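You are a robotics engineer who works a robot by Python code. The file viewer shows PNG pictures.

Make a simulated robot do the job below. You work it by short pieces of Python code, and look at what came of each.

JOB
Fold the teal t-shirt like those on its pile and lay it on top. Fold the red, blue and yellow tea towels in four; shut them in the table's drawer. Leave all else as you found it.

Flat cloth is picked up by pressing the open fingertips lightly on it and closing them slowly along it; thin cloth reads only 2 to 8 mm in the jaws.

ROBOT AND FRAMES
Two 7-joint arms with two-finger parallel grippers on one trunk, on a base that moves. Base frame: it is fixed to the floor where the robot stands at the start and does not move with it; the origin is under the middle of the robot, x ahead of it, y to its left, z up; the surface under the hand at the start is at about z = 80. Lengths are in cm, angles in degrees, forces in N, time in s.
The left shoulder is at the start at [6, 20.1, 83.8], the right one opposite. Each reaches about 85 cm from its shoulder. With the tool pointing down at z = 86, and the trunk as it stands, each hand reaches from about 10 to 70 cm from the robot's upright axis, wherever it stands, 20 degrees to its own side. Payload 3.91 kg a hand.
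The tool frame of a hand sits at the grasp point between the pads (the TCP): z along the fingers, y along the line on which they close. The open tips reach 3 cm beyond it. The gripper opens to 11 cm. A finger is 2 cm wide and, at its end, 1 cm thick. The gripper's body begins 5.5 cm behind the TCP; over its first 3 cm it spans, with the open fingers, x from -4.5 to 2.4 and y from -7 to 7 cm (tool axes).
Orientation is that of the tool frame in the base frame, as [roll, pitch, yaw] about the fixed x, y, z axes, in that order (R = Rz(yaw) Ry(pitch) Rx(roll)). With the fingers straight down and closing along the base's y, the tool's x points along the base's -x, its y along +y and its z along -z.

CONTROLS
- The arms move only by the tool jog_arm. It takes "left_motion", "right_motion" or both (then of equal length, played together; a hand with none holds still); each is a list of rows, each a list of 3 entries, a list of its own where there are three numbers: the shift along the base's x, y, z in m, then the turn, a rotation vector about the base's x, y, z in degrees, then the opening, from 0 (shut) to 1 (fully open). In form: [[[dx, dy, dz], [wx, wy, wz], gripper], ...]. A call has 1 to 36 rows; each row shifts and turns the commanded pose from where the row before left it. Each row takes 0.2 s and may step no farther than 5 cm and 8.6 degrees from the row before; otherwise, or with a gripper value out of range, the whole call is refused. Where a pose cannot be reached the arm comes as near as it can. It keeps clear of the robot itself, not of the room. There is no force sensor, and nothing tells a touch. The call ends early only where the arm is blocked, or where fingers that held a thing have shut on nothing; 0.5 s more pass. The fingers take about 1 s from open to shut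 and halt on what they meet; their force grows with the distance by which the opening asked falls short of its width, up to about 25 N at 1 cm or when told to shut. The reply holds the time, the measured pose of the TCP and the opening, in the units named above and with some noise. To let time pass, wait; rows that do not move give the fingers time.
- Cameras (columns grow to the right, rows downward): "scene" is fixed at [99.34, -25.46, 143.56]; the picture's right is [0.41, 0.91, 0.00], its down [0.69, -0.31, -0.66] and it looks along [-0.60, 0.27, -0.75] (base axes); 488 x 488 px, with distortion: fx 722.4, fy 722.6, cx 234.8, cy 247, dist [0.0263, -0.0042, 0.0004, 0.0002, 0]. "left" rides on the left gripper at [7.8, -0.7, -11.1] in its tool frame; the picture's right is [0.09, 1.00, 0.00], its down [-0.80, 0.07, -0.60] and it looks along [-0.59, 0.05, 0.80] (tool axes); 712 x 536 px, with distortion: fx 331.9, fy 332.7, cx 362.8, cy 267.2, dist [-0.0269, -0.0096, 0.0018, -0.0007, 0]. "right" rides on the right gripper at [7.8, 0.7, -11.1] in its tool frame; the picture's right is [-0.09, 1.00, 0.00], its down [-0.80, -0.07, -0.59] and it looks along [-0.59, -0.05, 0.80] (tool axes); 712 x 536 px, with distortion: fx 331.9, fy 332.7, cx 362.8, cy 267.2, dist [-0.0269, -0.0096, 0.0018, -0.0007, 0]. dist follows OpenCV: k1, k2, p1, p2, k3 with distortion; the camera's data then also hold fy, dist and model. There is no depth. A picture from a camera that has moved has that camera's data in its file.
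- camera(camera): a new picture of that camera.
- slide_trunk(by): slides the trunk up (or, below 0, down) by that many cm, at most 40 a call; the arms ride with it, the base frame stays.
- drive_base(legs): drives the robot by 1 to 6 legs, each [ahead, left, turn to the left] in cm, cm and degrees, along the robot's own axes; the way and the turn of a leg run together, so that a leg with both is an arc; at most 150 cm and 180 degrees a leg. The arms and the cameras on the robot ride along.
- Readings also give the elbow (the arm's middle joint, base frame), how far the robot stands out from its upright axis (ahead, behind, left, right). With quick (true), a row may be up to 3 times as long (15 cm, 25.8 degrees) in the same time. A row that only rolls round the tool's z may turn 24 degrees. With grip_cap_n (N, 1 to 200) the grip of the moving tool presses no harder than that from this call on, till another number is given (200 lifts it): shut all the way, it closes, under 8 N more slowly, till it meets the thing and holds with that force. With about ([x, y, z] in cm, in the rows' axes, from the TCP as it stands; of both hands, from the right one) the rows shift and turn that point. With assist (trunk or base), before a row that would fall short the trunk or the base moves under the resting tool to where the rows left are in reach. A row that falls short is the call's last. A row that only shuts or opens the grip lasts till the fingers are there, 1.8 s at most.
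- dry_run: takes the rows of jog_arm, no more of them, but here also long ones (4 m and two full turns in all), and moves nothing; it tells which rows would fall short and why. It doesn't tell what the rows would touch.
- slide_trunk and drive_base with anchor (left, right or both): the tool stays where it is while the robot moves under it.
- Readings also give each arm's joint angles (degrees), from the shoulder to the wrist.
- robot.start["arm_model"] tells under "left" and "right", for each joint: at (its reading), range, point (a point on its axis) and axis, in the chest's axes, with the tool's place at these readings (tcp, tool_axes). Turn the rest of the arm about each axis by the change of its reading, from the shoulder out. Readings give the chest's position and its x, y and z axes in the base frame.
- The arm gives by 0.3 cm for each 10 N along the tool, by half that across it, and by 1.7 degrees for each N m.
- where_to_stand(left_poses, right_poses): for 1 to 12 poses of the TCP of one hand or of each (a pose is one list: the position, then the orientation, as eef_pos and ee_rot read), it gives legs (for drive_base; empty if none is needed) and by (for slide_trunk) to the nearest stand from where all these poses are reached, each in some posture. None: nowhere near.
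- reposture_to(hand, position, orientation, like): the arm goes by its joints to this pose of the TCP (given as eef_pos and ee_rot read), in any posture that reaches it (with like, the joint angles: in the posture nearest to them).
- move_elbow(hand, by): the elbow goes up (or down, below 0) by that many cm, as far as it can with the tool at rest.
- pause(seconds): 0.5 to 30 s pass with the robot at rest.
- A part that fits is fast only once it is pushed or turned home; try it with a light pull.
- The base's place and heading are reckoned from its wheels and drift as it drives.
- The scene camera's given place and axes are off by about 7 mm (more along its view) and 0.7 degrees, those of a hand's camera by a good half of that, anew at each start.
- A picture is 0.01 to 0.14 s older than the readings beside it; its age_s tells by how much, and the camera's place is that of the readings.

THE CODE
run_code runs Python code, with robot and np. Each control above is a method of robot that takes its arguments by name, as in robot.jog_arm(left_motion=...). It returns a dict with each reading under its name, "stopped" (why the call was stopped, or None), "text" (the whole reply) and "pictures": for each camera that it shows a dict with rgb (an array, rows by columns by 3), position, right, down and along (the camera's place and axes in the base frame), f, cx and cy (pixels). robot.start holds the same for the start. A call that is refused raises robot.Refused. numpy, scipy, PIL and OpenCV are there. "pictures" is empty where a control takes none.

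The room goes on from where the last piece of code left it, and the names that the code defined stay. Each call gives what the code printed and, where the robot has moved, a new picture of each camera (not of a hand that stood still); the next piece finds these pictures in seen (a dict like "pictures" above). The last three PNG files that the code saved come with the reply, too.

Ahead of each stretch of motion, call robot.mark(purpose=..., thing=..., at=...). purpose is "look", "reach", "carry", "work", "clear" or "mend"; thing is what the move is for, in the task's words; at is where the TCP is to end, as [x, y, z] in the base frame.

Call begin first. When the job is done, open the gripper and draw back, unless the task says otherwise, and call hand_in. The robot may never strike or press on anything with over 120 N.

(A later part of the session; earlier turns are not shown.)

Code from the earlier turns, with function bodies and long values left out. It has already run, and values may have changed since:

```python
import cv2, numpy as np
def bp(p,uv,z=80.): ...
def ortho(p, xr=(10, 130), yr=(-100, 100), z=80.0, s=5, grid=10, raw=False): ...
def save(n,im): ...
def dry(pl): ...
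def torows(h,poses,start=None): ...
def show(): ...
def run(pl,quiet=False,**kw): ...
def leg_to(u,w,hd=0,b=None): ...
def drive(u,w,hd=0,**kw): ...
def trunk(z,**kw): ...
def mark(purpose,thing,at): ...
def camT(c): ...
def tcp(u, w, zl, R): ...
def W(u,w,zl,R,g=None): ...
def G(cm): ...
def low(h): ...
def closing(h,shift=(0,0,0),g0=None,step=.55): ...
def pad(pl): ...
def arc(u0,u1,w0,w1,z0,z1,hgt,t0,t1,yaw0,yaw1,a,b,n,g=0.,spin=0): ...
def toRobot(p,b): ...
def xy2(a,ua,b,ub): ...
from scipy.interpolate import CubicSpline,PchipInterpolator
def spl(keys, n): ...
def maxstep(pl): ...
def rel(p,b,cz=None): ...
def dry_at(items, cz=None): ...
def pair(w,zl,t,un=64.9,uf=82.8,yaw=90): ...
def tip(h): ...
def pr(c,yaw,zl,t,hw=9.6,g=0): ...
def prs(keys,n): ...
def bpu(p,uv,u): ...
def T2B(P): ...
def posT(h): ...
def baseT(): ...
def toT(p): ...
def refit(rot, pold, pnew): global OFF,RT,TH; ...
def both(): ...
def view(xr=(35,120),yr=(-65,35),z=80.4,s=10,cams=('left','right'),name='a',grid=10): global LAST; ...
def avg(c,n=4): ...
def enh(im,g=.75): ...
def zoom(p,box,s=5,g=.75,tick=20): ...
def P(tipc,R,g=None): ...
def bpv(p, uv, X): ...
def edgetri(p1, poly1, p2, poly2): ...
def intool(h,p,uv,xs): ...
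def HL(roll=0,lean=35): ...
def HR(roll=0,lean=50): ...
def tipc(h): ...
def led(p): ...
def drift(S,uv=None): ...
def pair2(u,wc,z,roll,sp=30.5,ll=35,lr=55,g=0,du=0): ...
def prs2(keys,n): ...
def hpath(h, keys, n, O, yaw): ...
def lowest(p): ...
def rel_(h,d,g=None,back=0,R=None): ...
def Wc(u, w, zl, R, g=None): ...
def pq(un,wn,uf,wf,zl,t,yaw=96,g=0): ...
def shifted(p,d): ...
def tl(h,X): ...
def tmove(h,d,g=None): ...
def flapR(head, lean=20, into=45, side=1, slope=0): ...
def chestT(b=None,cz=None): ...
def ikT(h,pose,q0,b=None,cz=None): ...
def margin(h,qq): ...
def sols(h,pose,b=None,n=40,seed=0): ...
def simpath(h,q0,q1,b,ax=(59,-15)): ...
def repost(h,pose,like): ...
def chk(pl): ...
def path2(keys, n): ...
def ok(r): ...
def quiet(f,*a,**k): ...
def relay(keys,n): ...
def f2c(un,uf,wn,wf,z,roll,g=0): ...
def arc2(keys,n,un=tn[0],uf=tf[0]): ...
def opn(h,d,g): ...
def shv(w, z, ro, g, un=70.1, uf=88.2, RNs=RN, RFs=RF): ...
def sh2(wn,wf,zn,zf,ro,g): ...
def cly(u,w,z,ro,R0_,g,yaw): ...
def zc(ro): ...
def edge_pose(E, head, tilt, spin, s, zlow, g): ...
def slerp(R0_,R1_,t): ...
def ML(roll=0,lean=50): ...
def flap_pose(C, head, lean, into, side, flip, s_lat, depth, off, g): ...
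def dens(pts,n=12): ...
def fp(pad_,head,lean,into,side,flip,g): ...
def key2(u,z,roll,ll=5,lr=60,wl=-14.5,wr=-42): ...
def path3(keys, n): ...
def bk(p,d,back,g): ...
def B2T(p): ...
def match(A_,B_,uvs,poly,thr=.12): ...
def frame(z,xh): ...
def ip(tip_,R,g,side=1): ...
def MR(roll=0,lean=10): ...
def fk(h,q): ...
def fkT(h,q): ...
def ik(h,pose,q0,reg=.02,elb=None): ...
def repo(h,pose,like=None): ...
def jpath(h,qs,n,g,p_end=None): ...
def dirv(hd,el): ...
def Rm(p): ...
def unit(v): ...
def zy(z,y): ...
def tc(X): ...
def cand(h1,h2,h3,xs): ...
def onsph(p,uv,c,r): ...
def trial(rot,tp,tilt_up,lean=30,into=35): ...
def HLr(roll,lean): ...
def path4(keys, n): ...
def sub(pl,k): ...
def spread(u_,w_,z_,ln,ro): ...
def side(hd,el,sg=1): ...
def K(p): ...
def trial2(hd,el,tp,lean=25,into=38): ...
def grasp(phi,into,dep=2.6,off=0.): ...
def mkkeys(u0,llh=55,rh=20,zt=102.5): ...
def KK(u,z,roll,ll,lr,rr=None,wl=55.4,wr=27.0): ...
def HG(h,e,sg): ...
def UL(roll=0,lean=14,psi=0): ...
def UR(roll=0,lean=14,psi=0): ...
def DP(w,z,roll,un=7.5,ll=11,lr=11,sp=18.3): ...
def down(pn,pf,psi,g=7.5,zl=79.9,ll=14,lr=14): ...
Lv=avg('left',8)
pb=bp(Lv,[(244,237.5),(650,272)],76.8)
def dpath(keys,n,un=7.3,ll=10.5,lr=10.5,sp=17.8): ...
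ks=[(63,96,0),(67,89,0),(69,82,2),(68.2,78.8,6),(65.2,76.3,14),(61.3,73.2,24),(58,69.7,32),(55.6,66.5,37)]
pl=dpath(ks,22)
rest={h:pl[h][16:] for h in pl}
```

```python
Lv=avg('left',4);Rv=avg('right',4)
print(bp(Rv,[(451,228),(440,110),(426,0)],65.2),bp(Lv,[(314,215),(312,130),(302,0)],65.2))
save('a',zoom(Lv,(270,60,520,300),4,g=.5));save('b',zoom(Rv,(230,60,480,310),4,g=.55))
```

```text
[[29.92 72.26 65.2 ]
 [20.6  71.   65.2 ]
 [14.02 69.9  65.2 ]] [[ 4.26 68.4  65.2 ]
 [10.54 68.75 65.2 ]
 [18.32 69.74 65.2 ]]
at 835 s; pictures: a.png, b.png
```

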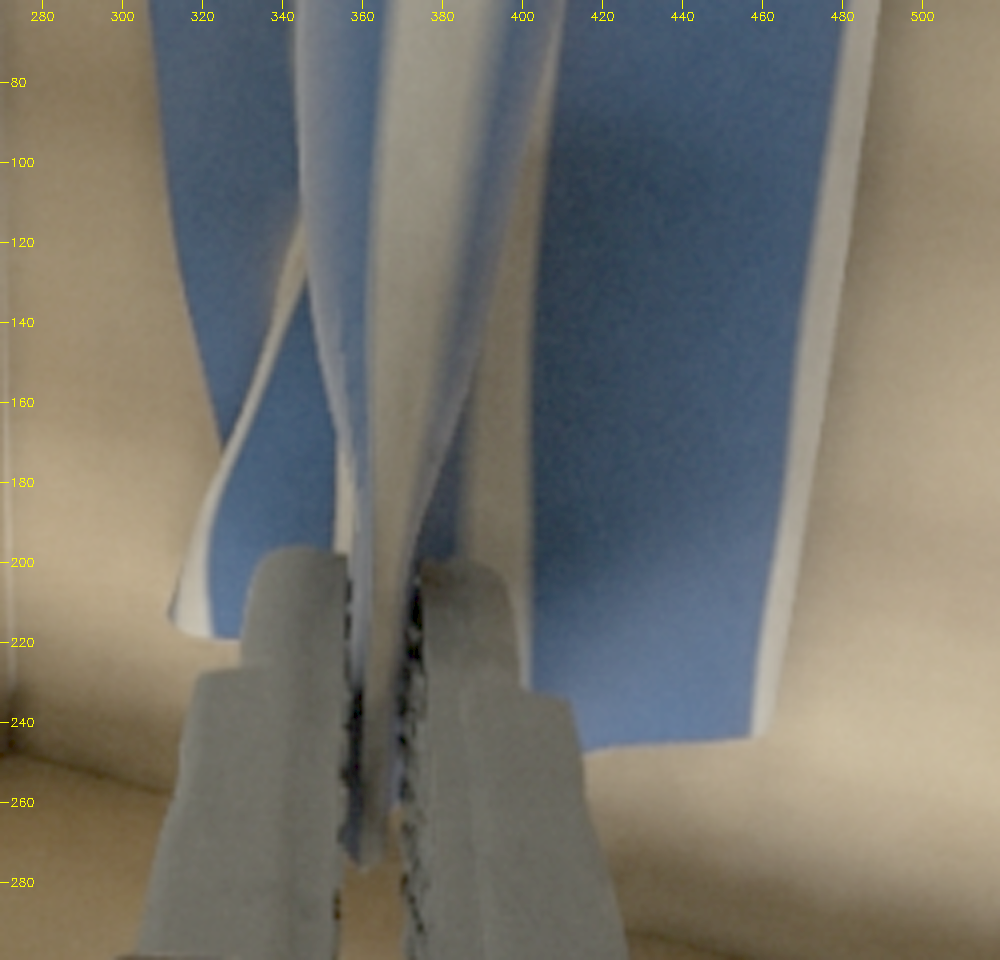

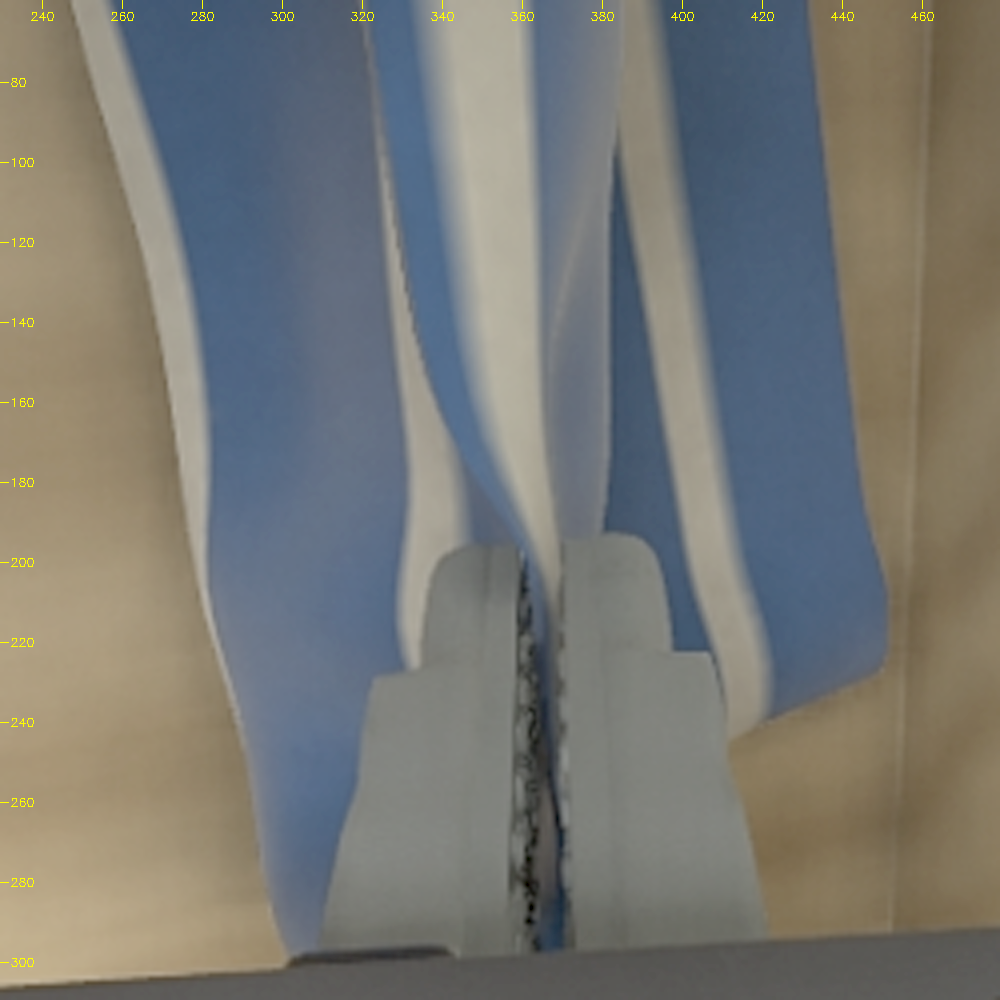

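```python
ks=[(61.06,72.9,24.5),(58,71,30),(55.8,68.5,35),(54.6,66.5,37)]
pl=dpath(ks,7);r=dry(pl)
if ok(r):
    run(pl);Lv=avg('left',4);Rv=avg('right',4)
    save('a',zoom(Lv,(170,0,520,300),3,g=.5));save('b',zoom(Rv,(230,0,580,310),3,g=.55))
```

```text
dry 7 rows step 1 : right hand would fall short: row 5, 6, 7 (row 5: joint 2, 5 at its end (1 is at the shoulder); short by 0.4 cm and 1.0 degrees; another posture of the arm reaches the last pose; with assist the robot looks for a place from which the rows are in reach)
at 835 s; pictures: scene
```

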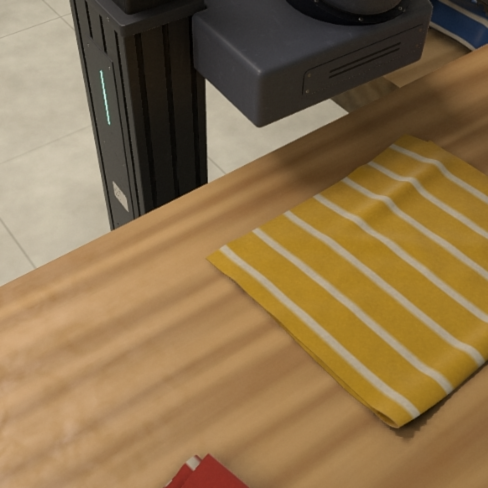

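```python
print(quiet(dry,rest)['text'][:150])
for ro,lr,we in[(33,10.5,54.6),(30,10.5,54.6),(37,14,54.6),(37,8,54.6),(33,10.5,55.2),(42,10.5,54.6)]:
    ks=[(61.06,72.9,24.5),(58,71,(24.5+ro)/2),(we+1.2,68.5,ro-1),(we,66.5,ro)]
    pl=dpath(ks,7,lr=lr);print(ro,lr,we,quiet(dry,pl)['text'][:150])
```

```text
right hand would fall short: row 5, 6 (row 5: joint 2, 5 at its end (1 is at the shoulder); short by 0.5 cm and 1.0 degrees; another posture of the ar
33 10.5 54.6 every row is in reach
30 10.5 54.6 every row is in reach
37 14 54.6 right hand would fall short: row 5, 6 (row 5: joint 5 at its end (1 is at the shoulder); short by 1.0 cm and 1.0 degrees; another posture of the arm r
37 8 54.6 right hand would fall short: row 5, 6 (row 5: joint 2, 5 at its end (1 is at the shoulder); short by 0.8 cm and 1.0 degrees; another posture of the ar
33 10.5 55.2 every row is in reach
42 10.5 54.6 right hand would fall short: row 4, 5, 6 (row 4: joint 5 at its end (1 is at the shoulder); short by 1.5 cm and 3.0 degrees; another posture of the ar
at 835 s; pictures: scene
```

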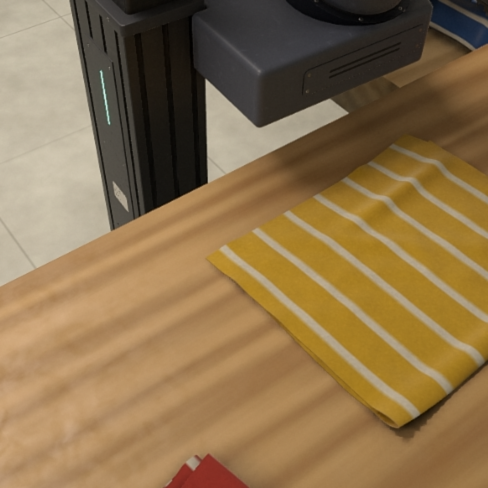

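```python
ks=[(61.06,72.9,24.5),(58,71,28.7),(55.8,68.5,32),(54.6,66.5,33)]
pl=dpath(ks,7);run(pl);Lv=avg('left',4);Rv=avg('right',4)
save('a',zoom(Lv,(170,0,520,300),3,g=.5));save('b',zoom(Rv,(230,0,580,310),3,g=.55))
```

```text
left [ 6.74 53.05 69.03] z [ 0.18  0.54 -0.82] y [-0.   -0.84 -0.55] open 0.63 q [-5.1, 85.8, -14.6, 110.8, -2.5, -49.2, 94.6]
right [25.57 53.22 69.26] z [-0.18  0.54 -0.82] y [0.   0.84 0.55] open 0.35 q [-60.8, 118.2, -51.8, 106.3, 164.7, 52.5, -3.7]
t 837.2 baseT [17.31  9.65 86.65] chest z 112.56 stopped None
left err [-0.01  0.06  0.06] 0.4
right err [-0.08  0.22  0.29] 0.1
at 837 s; pictures: scene, right, left, a.png, b.png
```

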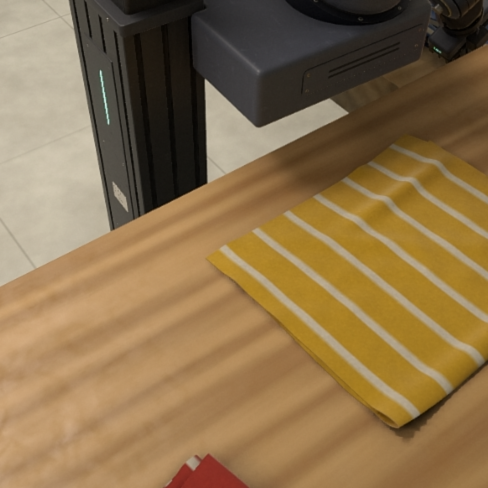

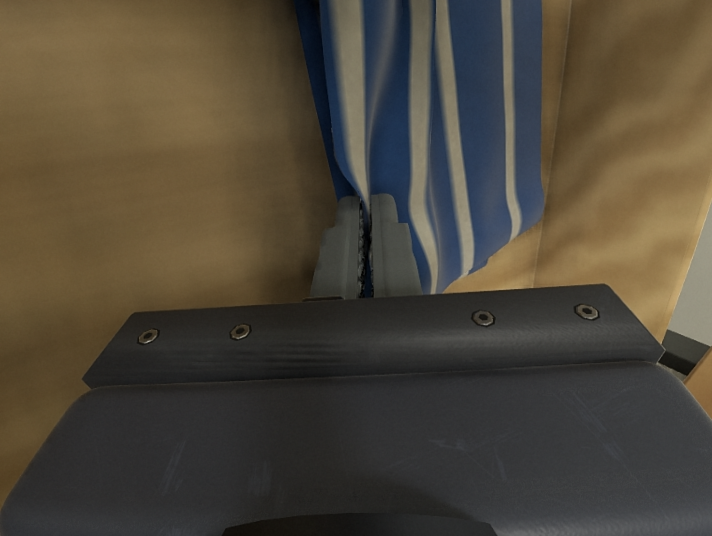

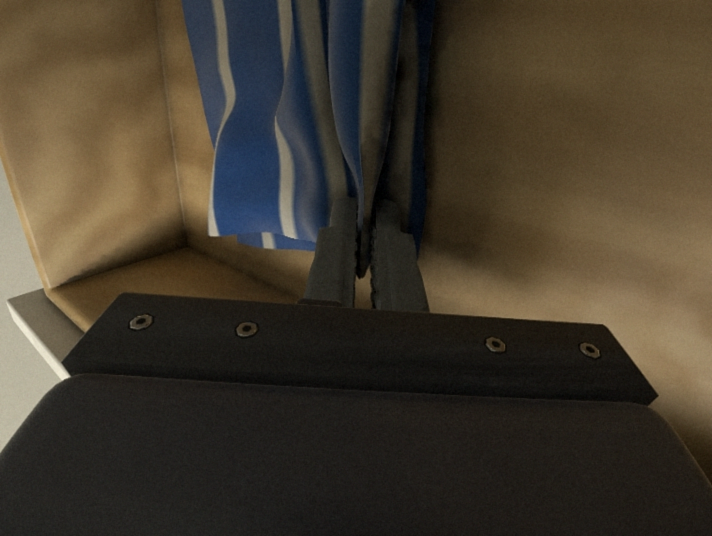

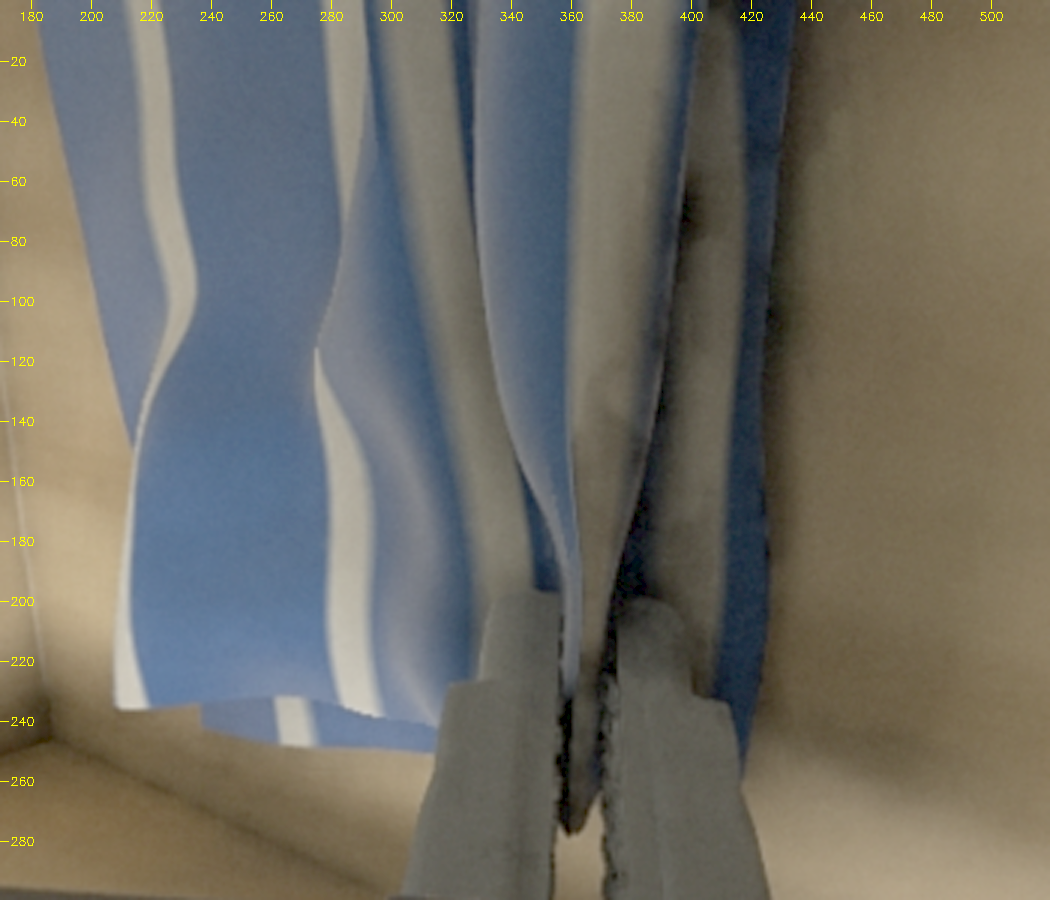

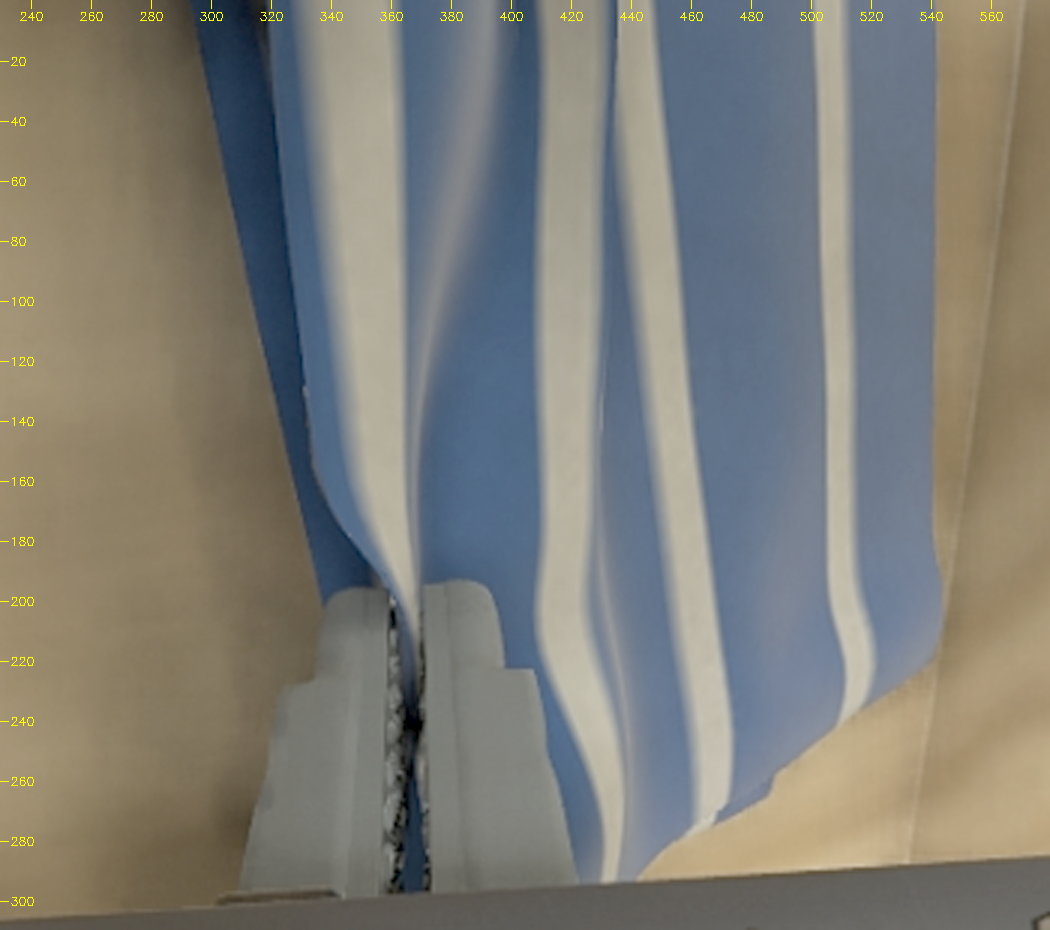

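```python
for z_ in(64.6,66,67.5): print(z_,'low corner/stripe',bp(Lv,[(237,241),(268,248)],z_).tolist(),'top',bp(Lv,[(208,236),(213,150),(183,5),(288,236)],z_).tolist(),'bulge',bp(Lv,[(425,180),(434,5)],z_).tolist())
print('R',bp(Rv,[(543,215),(541,100),(541,5),(295,5)],65.4).tolist())
save('a',ortho(Lv,(-3,22),(45,75),65.3,28,5));save('b',ortho(Rv,(12,37),(45,75),65.3,28,5))
```

```text
64.6 low corner/stripe [[2.33, 66.95, 64.6], [2.74, 63.57, 64.6]] top [[1.74, 70.64, 64.6], [8.79, 68.79, 64.6], [17.56, 70.62, 64.6], [4.19, 61.6, 64.6]] bulge [[9.5, 52.64, 64.6], [16.48, 53.43, 64.6]]
66 low corner/stripe [[3.25, 65.1, 66.0], [3.63, 62.03, 66.0]] top [[2.72, 68.45, 66.0], [9.12, 66.78, 66.0], [17.09, 68.44, 66.0], [4.94, 60.24, 66.0]] bulge [[9.76, 52.11, 66.0], [16.11, 52.82, 66.0]]
67.5 low corner/stripe [[4.24, 63.12, 67.5], [4.58, 60.38, 67.5]] top [[3.77, 66.11, 67.5], [9.48, 64.62, 67.5], [16.59, 66.1, 67.5], [5.75, 58.79, 67.5]] bulge [[10.05, 51.53, 67.5], [15.71, 52.17, 67.5]]
R [[29.09, 72.93, 65.4], [20.39, 70.72, 65.4], [14.97, 69.72, 65.4], [15.96, 53.57, 65.4]]
at 837 s; pictures: a.png, b.png
```

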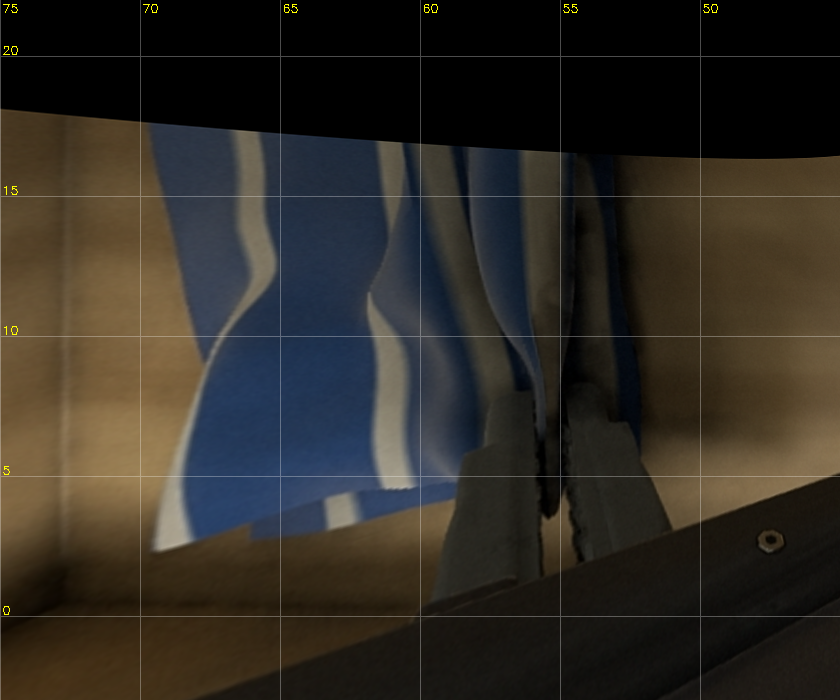

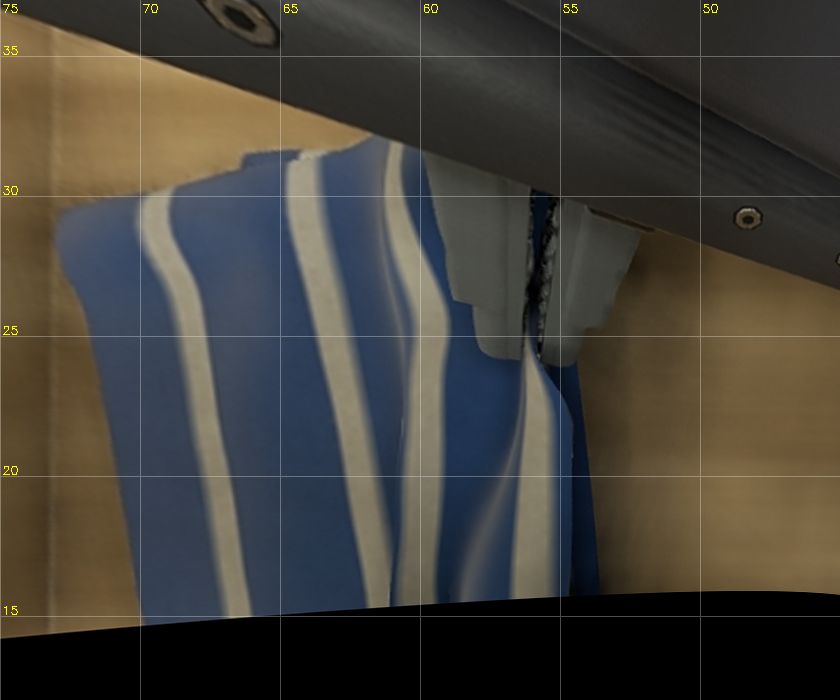

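```python
up=[(54.6,66.5,33),(58,71,27),(63,77,18),(67.5,85,14),(72,91,16),(77,91,20),(77.3,86,20)]
dn=[(77.3,86,20),(73.5,83.5,22),(68.5,78.5,26),(63.5,72.5,30),(59.5,68.3,32),(55.3,66.5,32)]
p1=dpath(up,17);p2=dpath(dn,15);pl={h:p1[h]+p2[h] for h in p1};dry(pl);print(maxstep(pl))
```

```text
dry 32 rows step 1 : every row is in reach
{'left': (np.float64(3.4), np.float64(3.5)), 'right': (np.float64(3.4), np.float64(3.5))}
at 837 s; pictures: scene
```

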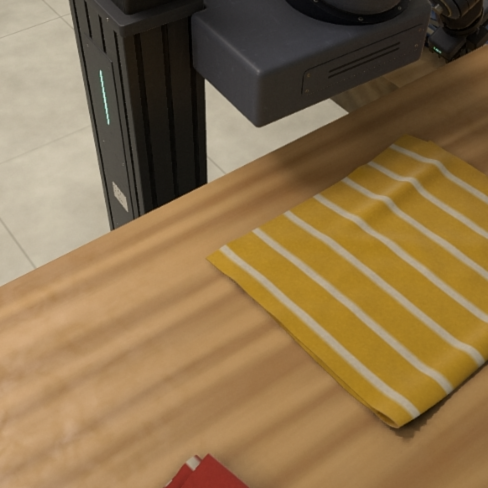

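```python
up=[(54.6,66.5,33),(58,71,27),(62.5,77.5,18),(66,85.5,14),(70.5,91,16),(76.5,90.5,20),(77.3,86,20)]
p1=dpath(up,17)
mark('mend','blue tea towel',p2['right'][-1][0]);run(p1)
save('a',zoom(avg('left',2),(200,0,540,330),3,g=.55));save('b',zoom(avg('right',2),(200,0,540,330),3,g=.55))
```

```text
left [ 6.75 76.36 88.68] z [ 0.18  0.34 -0.92] y [ 0.   -0.94 -0.34] open 0.63 q [-6.5, 62.1, -9.9, 71.6, -4.0, 26.5, 94.5]
right [25.56 76.4  88.64] z [-0.18  0.34 -0.93] y [0.   0.94 0.34] open 0.32 q [-36.5, 85.4, -63.7, 62.7, 73.0, 48.5, 59.5]
t 841.2 baseT [17.31  9.64 86.65] chest z 112.55 stopped None
left err [-0.    0.07 -0.09] 0.2
right err [-0.09  0.11 -0.13] 0.3
at 842 s; pictures: scene, right, left, a.png, b.png
```

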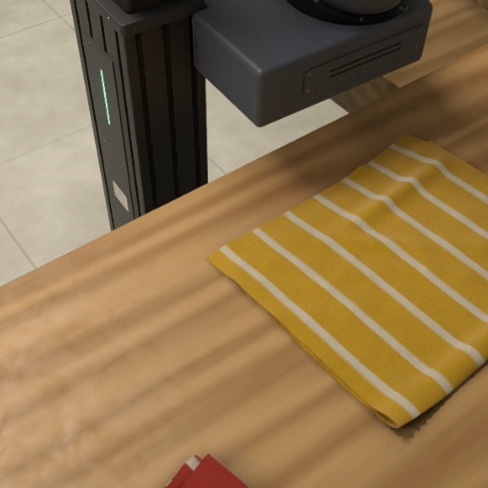

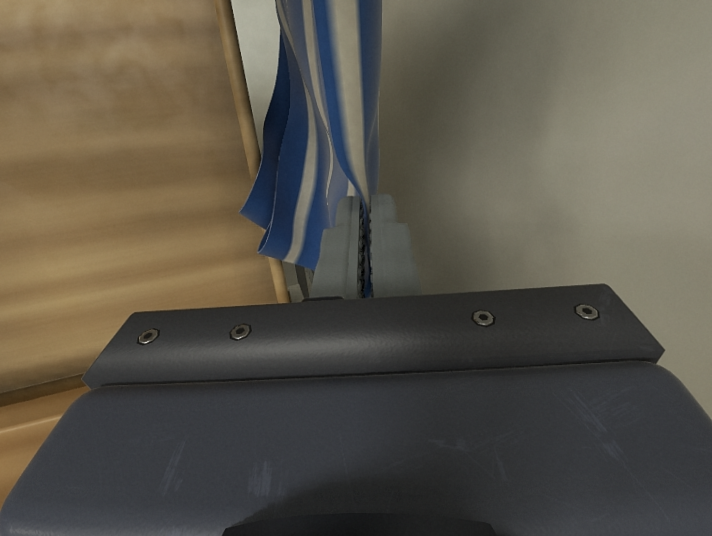

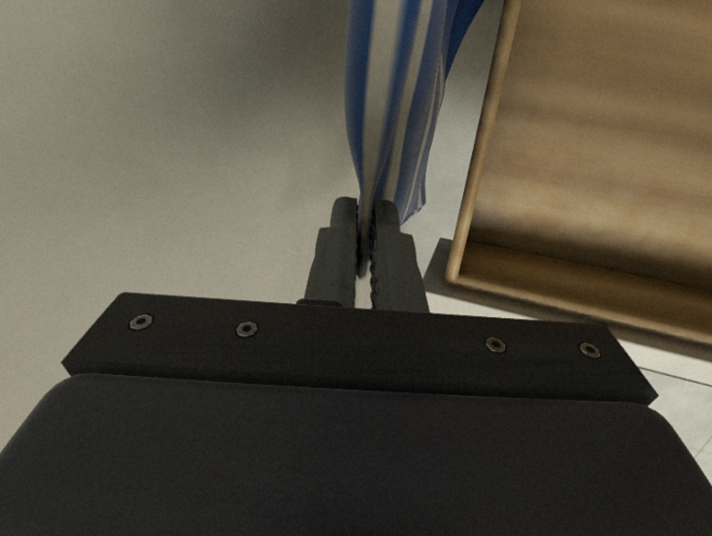

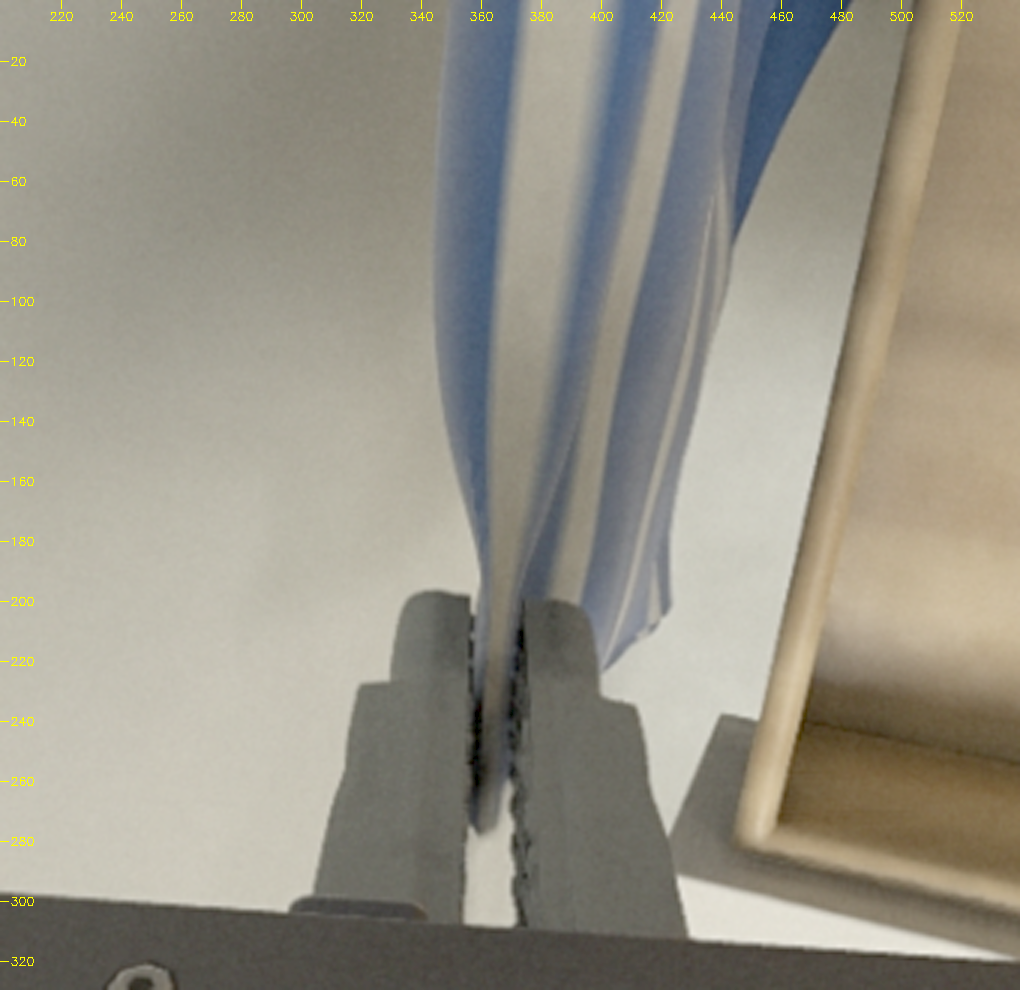

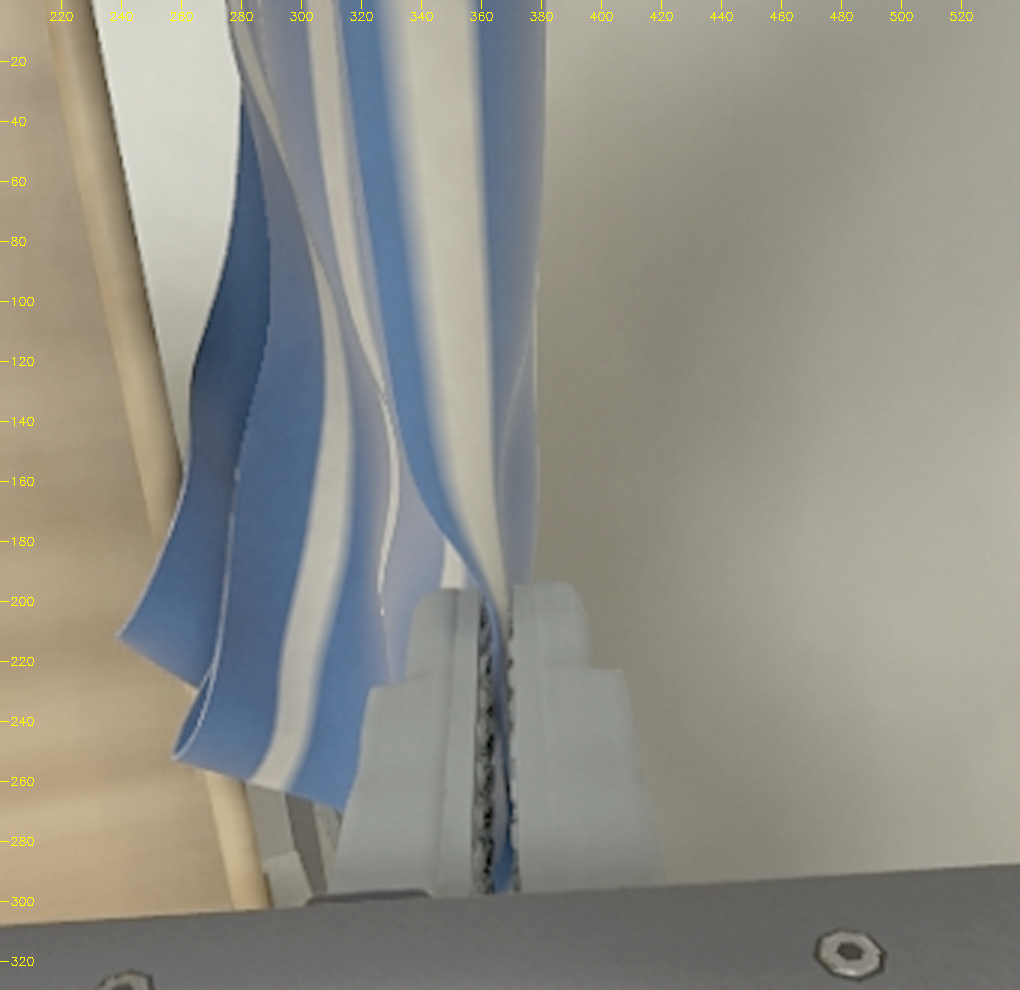

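```python
p1=dpath([(77.3,86,20),(80,87,22),(82,86.5,23),(81,84,23)],7);r=dry(p1)
if ok(r): run(p1)
```

```text
dry 7 rows step 1 : every row is in reach
left [ 6.7  79.95 86.65] z [ 0.18  0.38 -0.91] y [-0.   -0.92 -0.39] open 0.63 q [-4.5, 68.3, -9.4, 62.3, -3.6, 26.7, 92.6]
right [25.63 79.9  86.59] z [-0.18  0.38 -0.91] y [-0.    0.92  0.39] open 0.32 q [-31.4, 89.7, -63.9, 52.6, 73.2, 46.7, 62.4]
t 844.9 baseT [17.31  9.64 86.65] chest z 112.46 stopped None
left err [-0.05  0.1  -0.07] 0.2
right err [-0.02  0.06 -0.13] 0.4
at 845 s; pictures: scene, right, left
```

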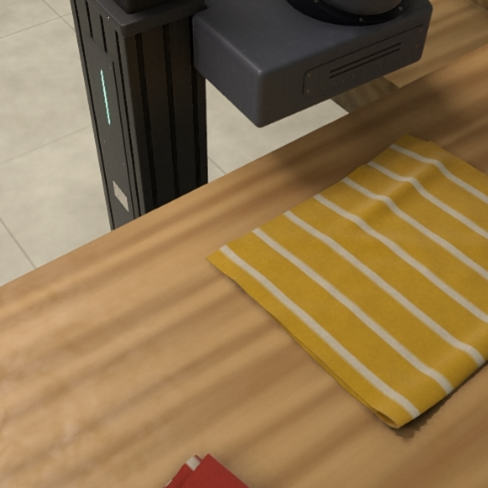

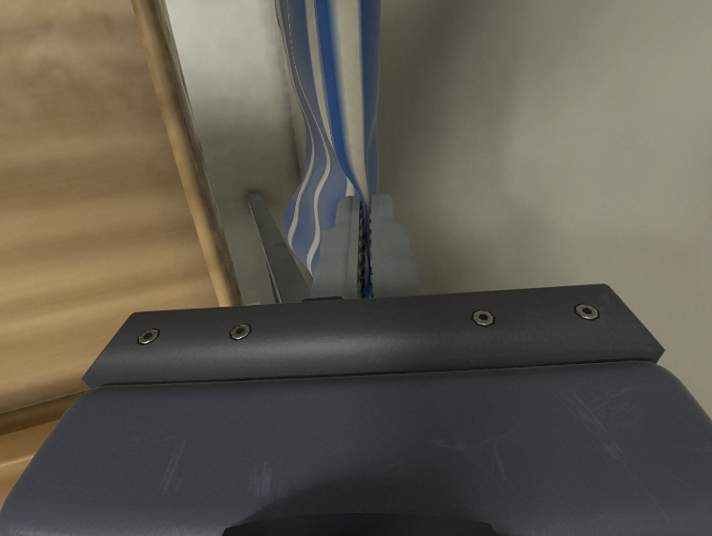

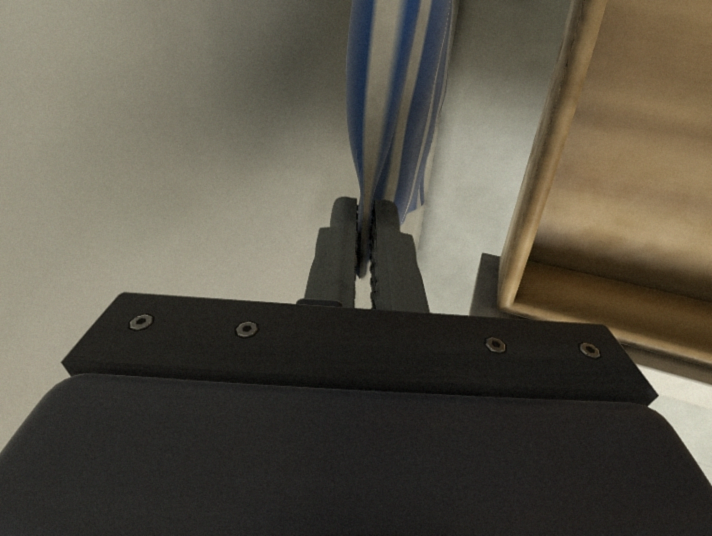

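```python
dn=[(81,84,23),(76,82.5,24),(72,80.5,25),(67.5,76.5,27),(63,71.5,30),(59.3,68,32),(55.3,66.5,32)]
p2=dpath(dn,17);r=dry(p2)
if ok(r):
    run(p2);Lv=avg('left',4);Rv=avg('right',4)
    save('a',ortho(Lv,(-3,22),(45,75),65.5,24,5));save('b',ortho(Rv,(12,37),(45,75),65.5,24,5))
```

```text
dry 17 rows step 1 : every row is in reach
left [ 6.68 53.79 68.94] z [ 0.19  0.52 -0.83] y [-0.   -0.85 -0.53] open 0.66 q [-3.8, 84.5, -13.7, 109.6, -3.1, -45.5, 93.6]
right [25.59 53.86 69.12] z [-0.18  0.53 -0.83] y [0.   0.84 0.54] open 0.35 q [-51.8, 109.1, -46.1, 105.2, 164.5, 48.1, -18.3]
t 850.9 baseT [17.31  9.65 86.65] chest z 112.5 stopped None
left err [-0.07  0.06 -0.06] 0.3
right err [-0.05  0.12  0.12] 0.6
at 851 s; pictures: scene, right, left, a.png, b.png
```

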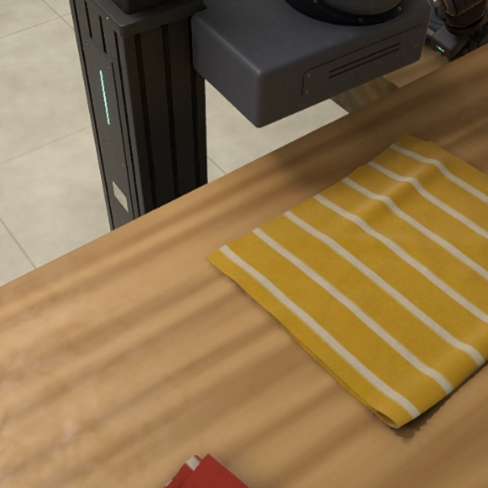

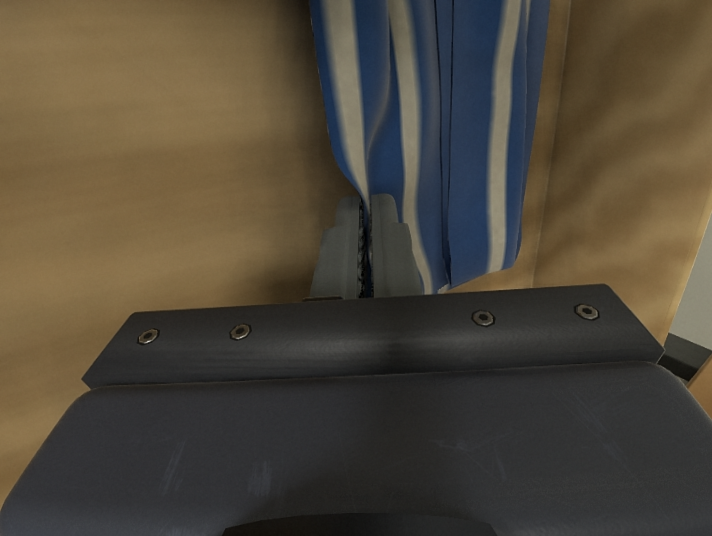

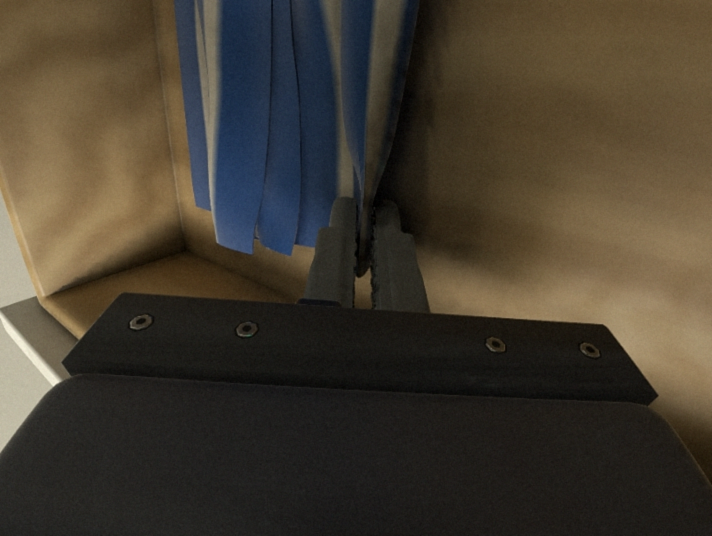

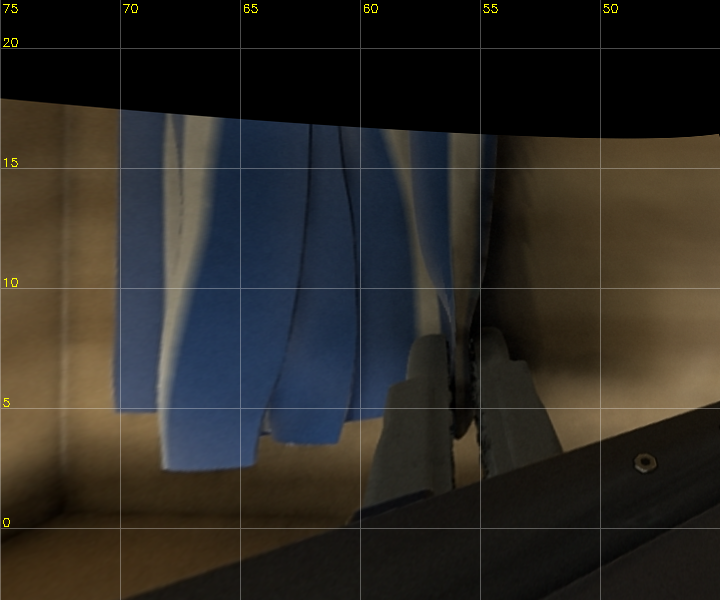

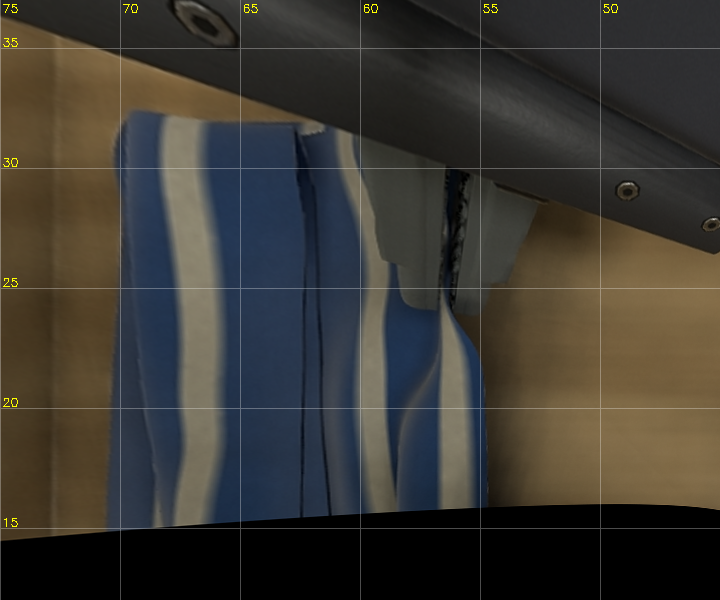

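```python
up=[(55.3,66.5,32),(58.5,71,27),(62.5,77.5,18),(66,86,14),(70.5,93,16),(77,92,20),(80,87.5,22),(79.5,83.5,23)]
p1=dpath(up,19)
dn=[(79.5,83.5,23),(75,81.5,25),(70,78.5,28),(65,75.8,30),(60.5,73.6,30)]
p2=dpath(dn,12);r=dry({h:p1[h]+p2[h] for h in p1})
if ok(r):
    run(p1)
```

```text
dry 31 rows step 1 : every row is in reach
left [ 6.7  78.42 86.11] z [ 0.18  0.39 -0.9 ] y [-0.   -0.92 -0.39] open 0.59 q [-5.4, 67.0, -10.6, 67.3, -1.9, 22.8, 91.6]
right [25.59 78.42 86.14] z [-0.18  0.38 -0.91] y [-0.    0.92  0.39] open 0.32 q [-31.5, 85.6, -55.5, 57.9, 67.0, 40.9, 60.3]
t 855.2 baseT [17.31  9.64 86.65] chest z 112.52 stopped None
left err [-0.05  0.07 -0.11] 0.2
right err [-0.06  0.07 -0.08] 0.3
at 856 s; pictures: scene, right, left
```

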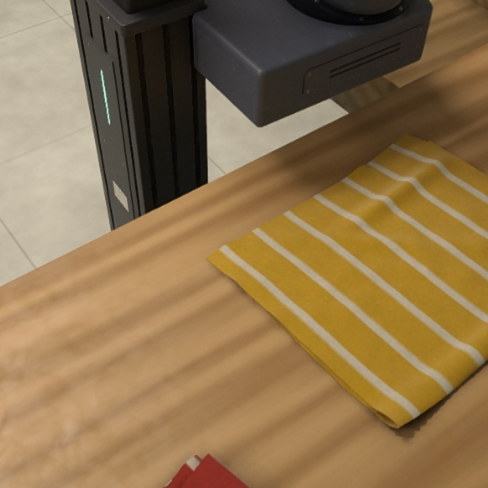

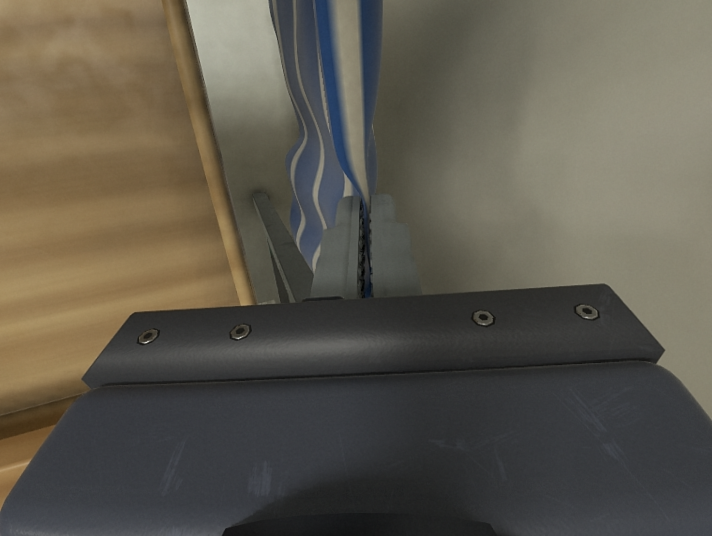

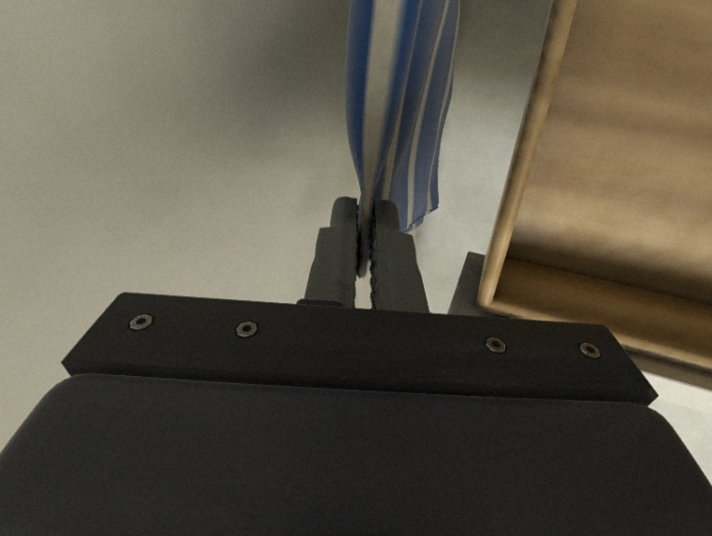

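```python
run(p2);Lv=avg('left',3);Rv=avg('right',3)
save('a',zoom(Lv,(170,0,520,300),3,g=.5));save('b',zoom(Rv,(230,0,580,310),3,g=.55))
```

```text
left [ 6.72 59.07 76.02] z [ 0.18  0.49 -0.85] y [-0.   -0.87 -0.5 ] open 0.59 q [-6.6, 70.3, -13.0, 109.7, -2.1, -29.4, 92.5]
right [25.63 59.07 76.11] z [-0.18  0.49 -0.85] y [-0.    0.87  0.5 ] open 0.32 q [-44.7, 89.7, -45.4, 104.2, 144.9, 35.9, -17.8]
t 859.3 baseT [17.31  9.64 86.65] chest z 112.5 stopped None
left err [-0.03  0.05 -0.13] 0.2
right err [-0.02  0.04 -0.04] 0.4
at 860 s; pictures: scene, right, left, a.png, b.png
```

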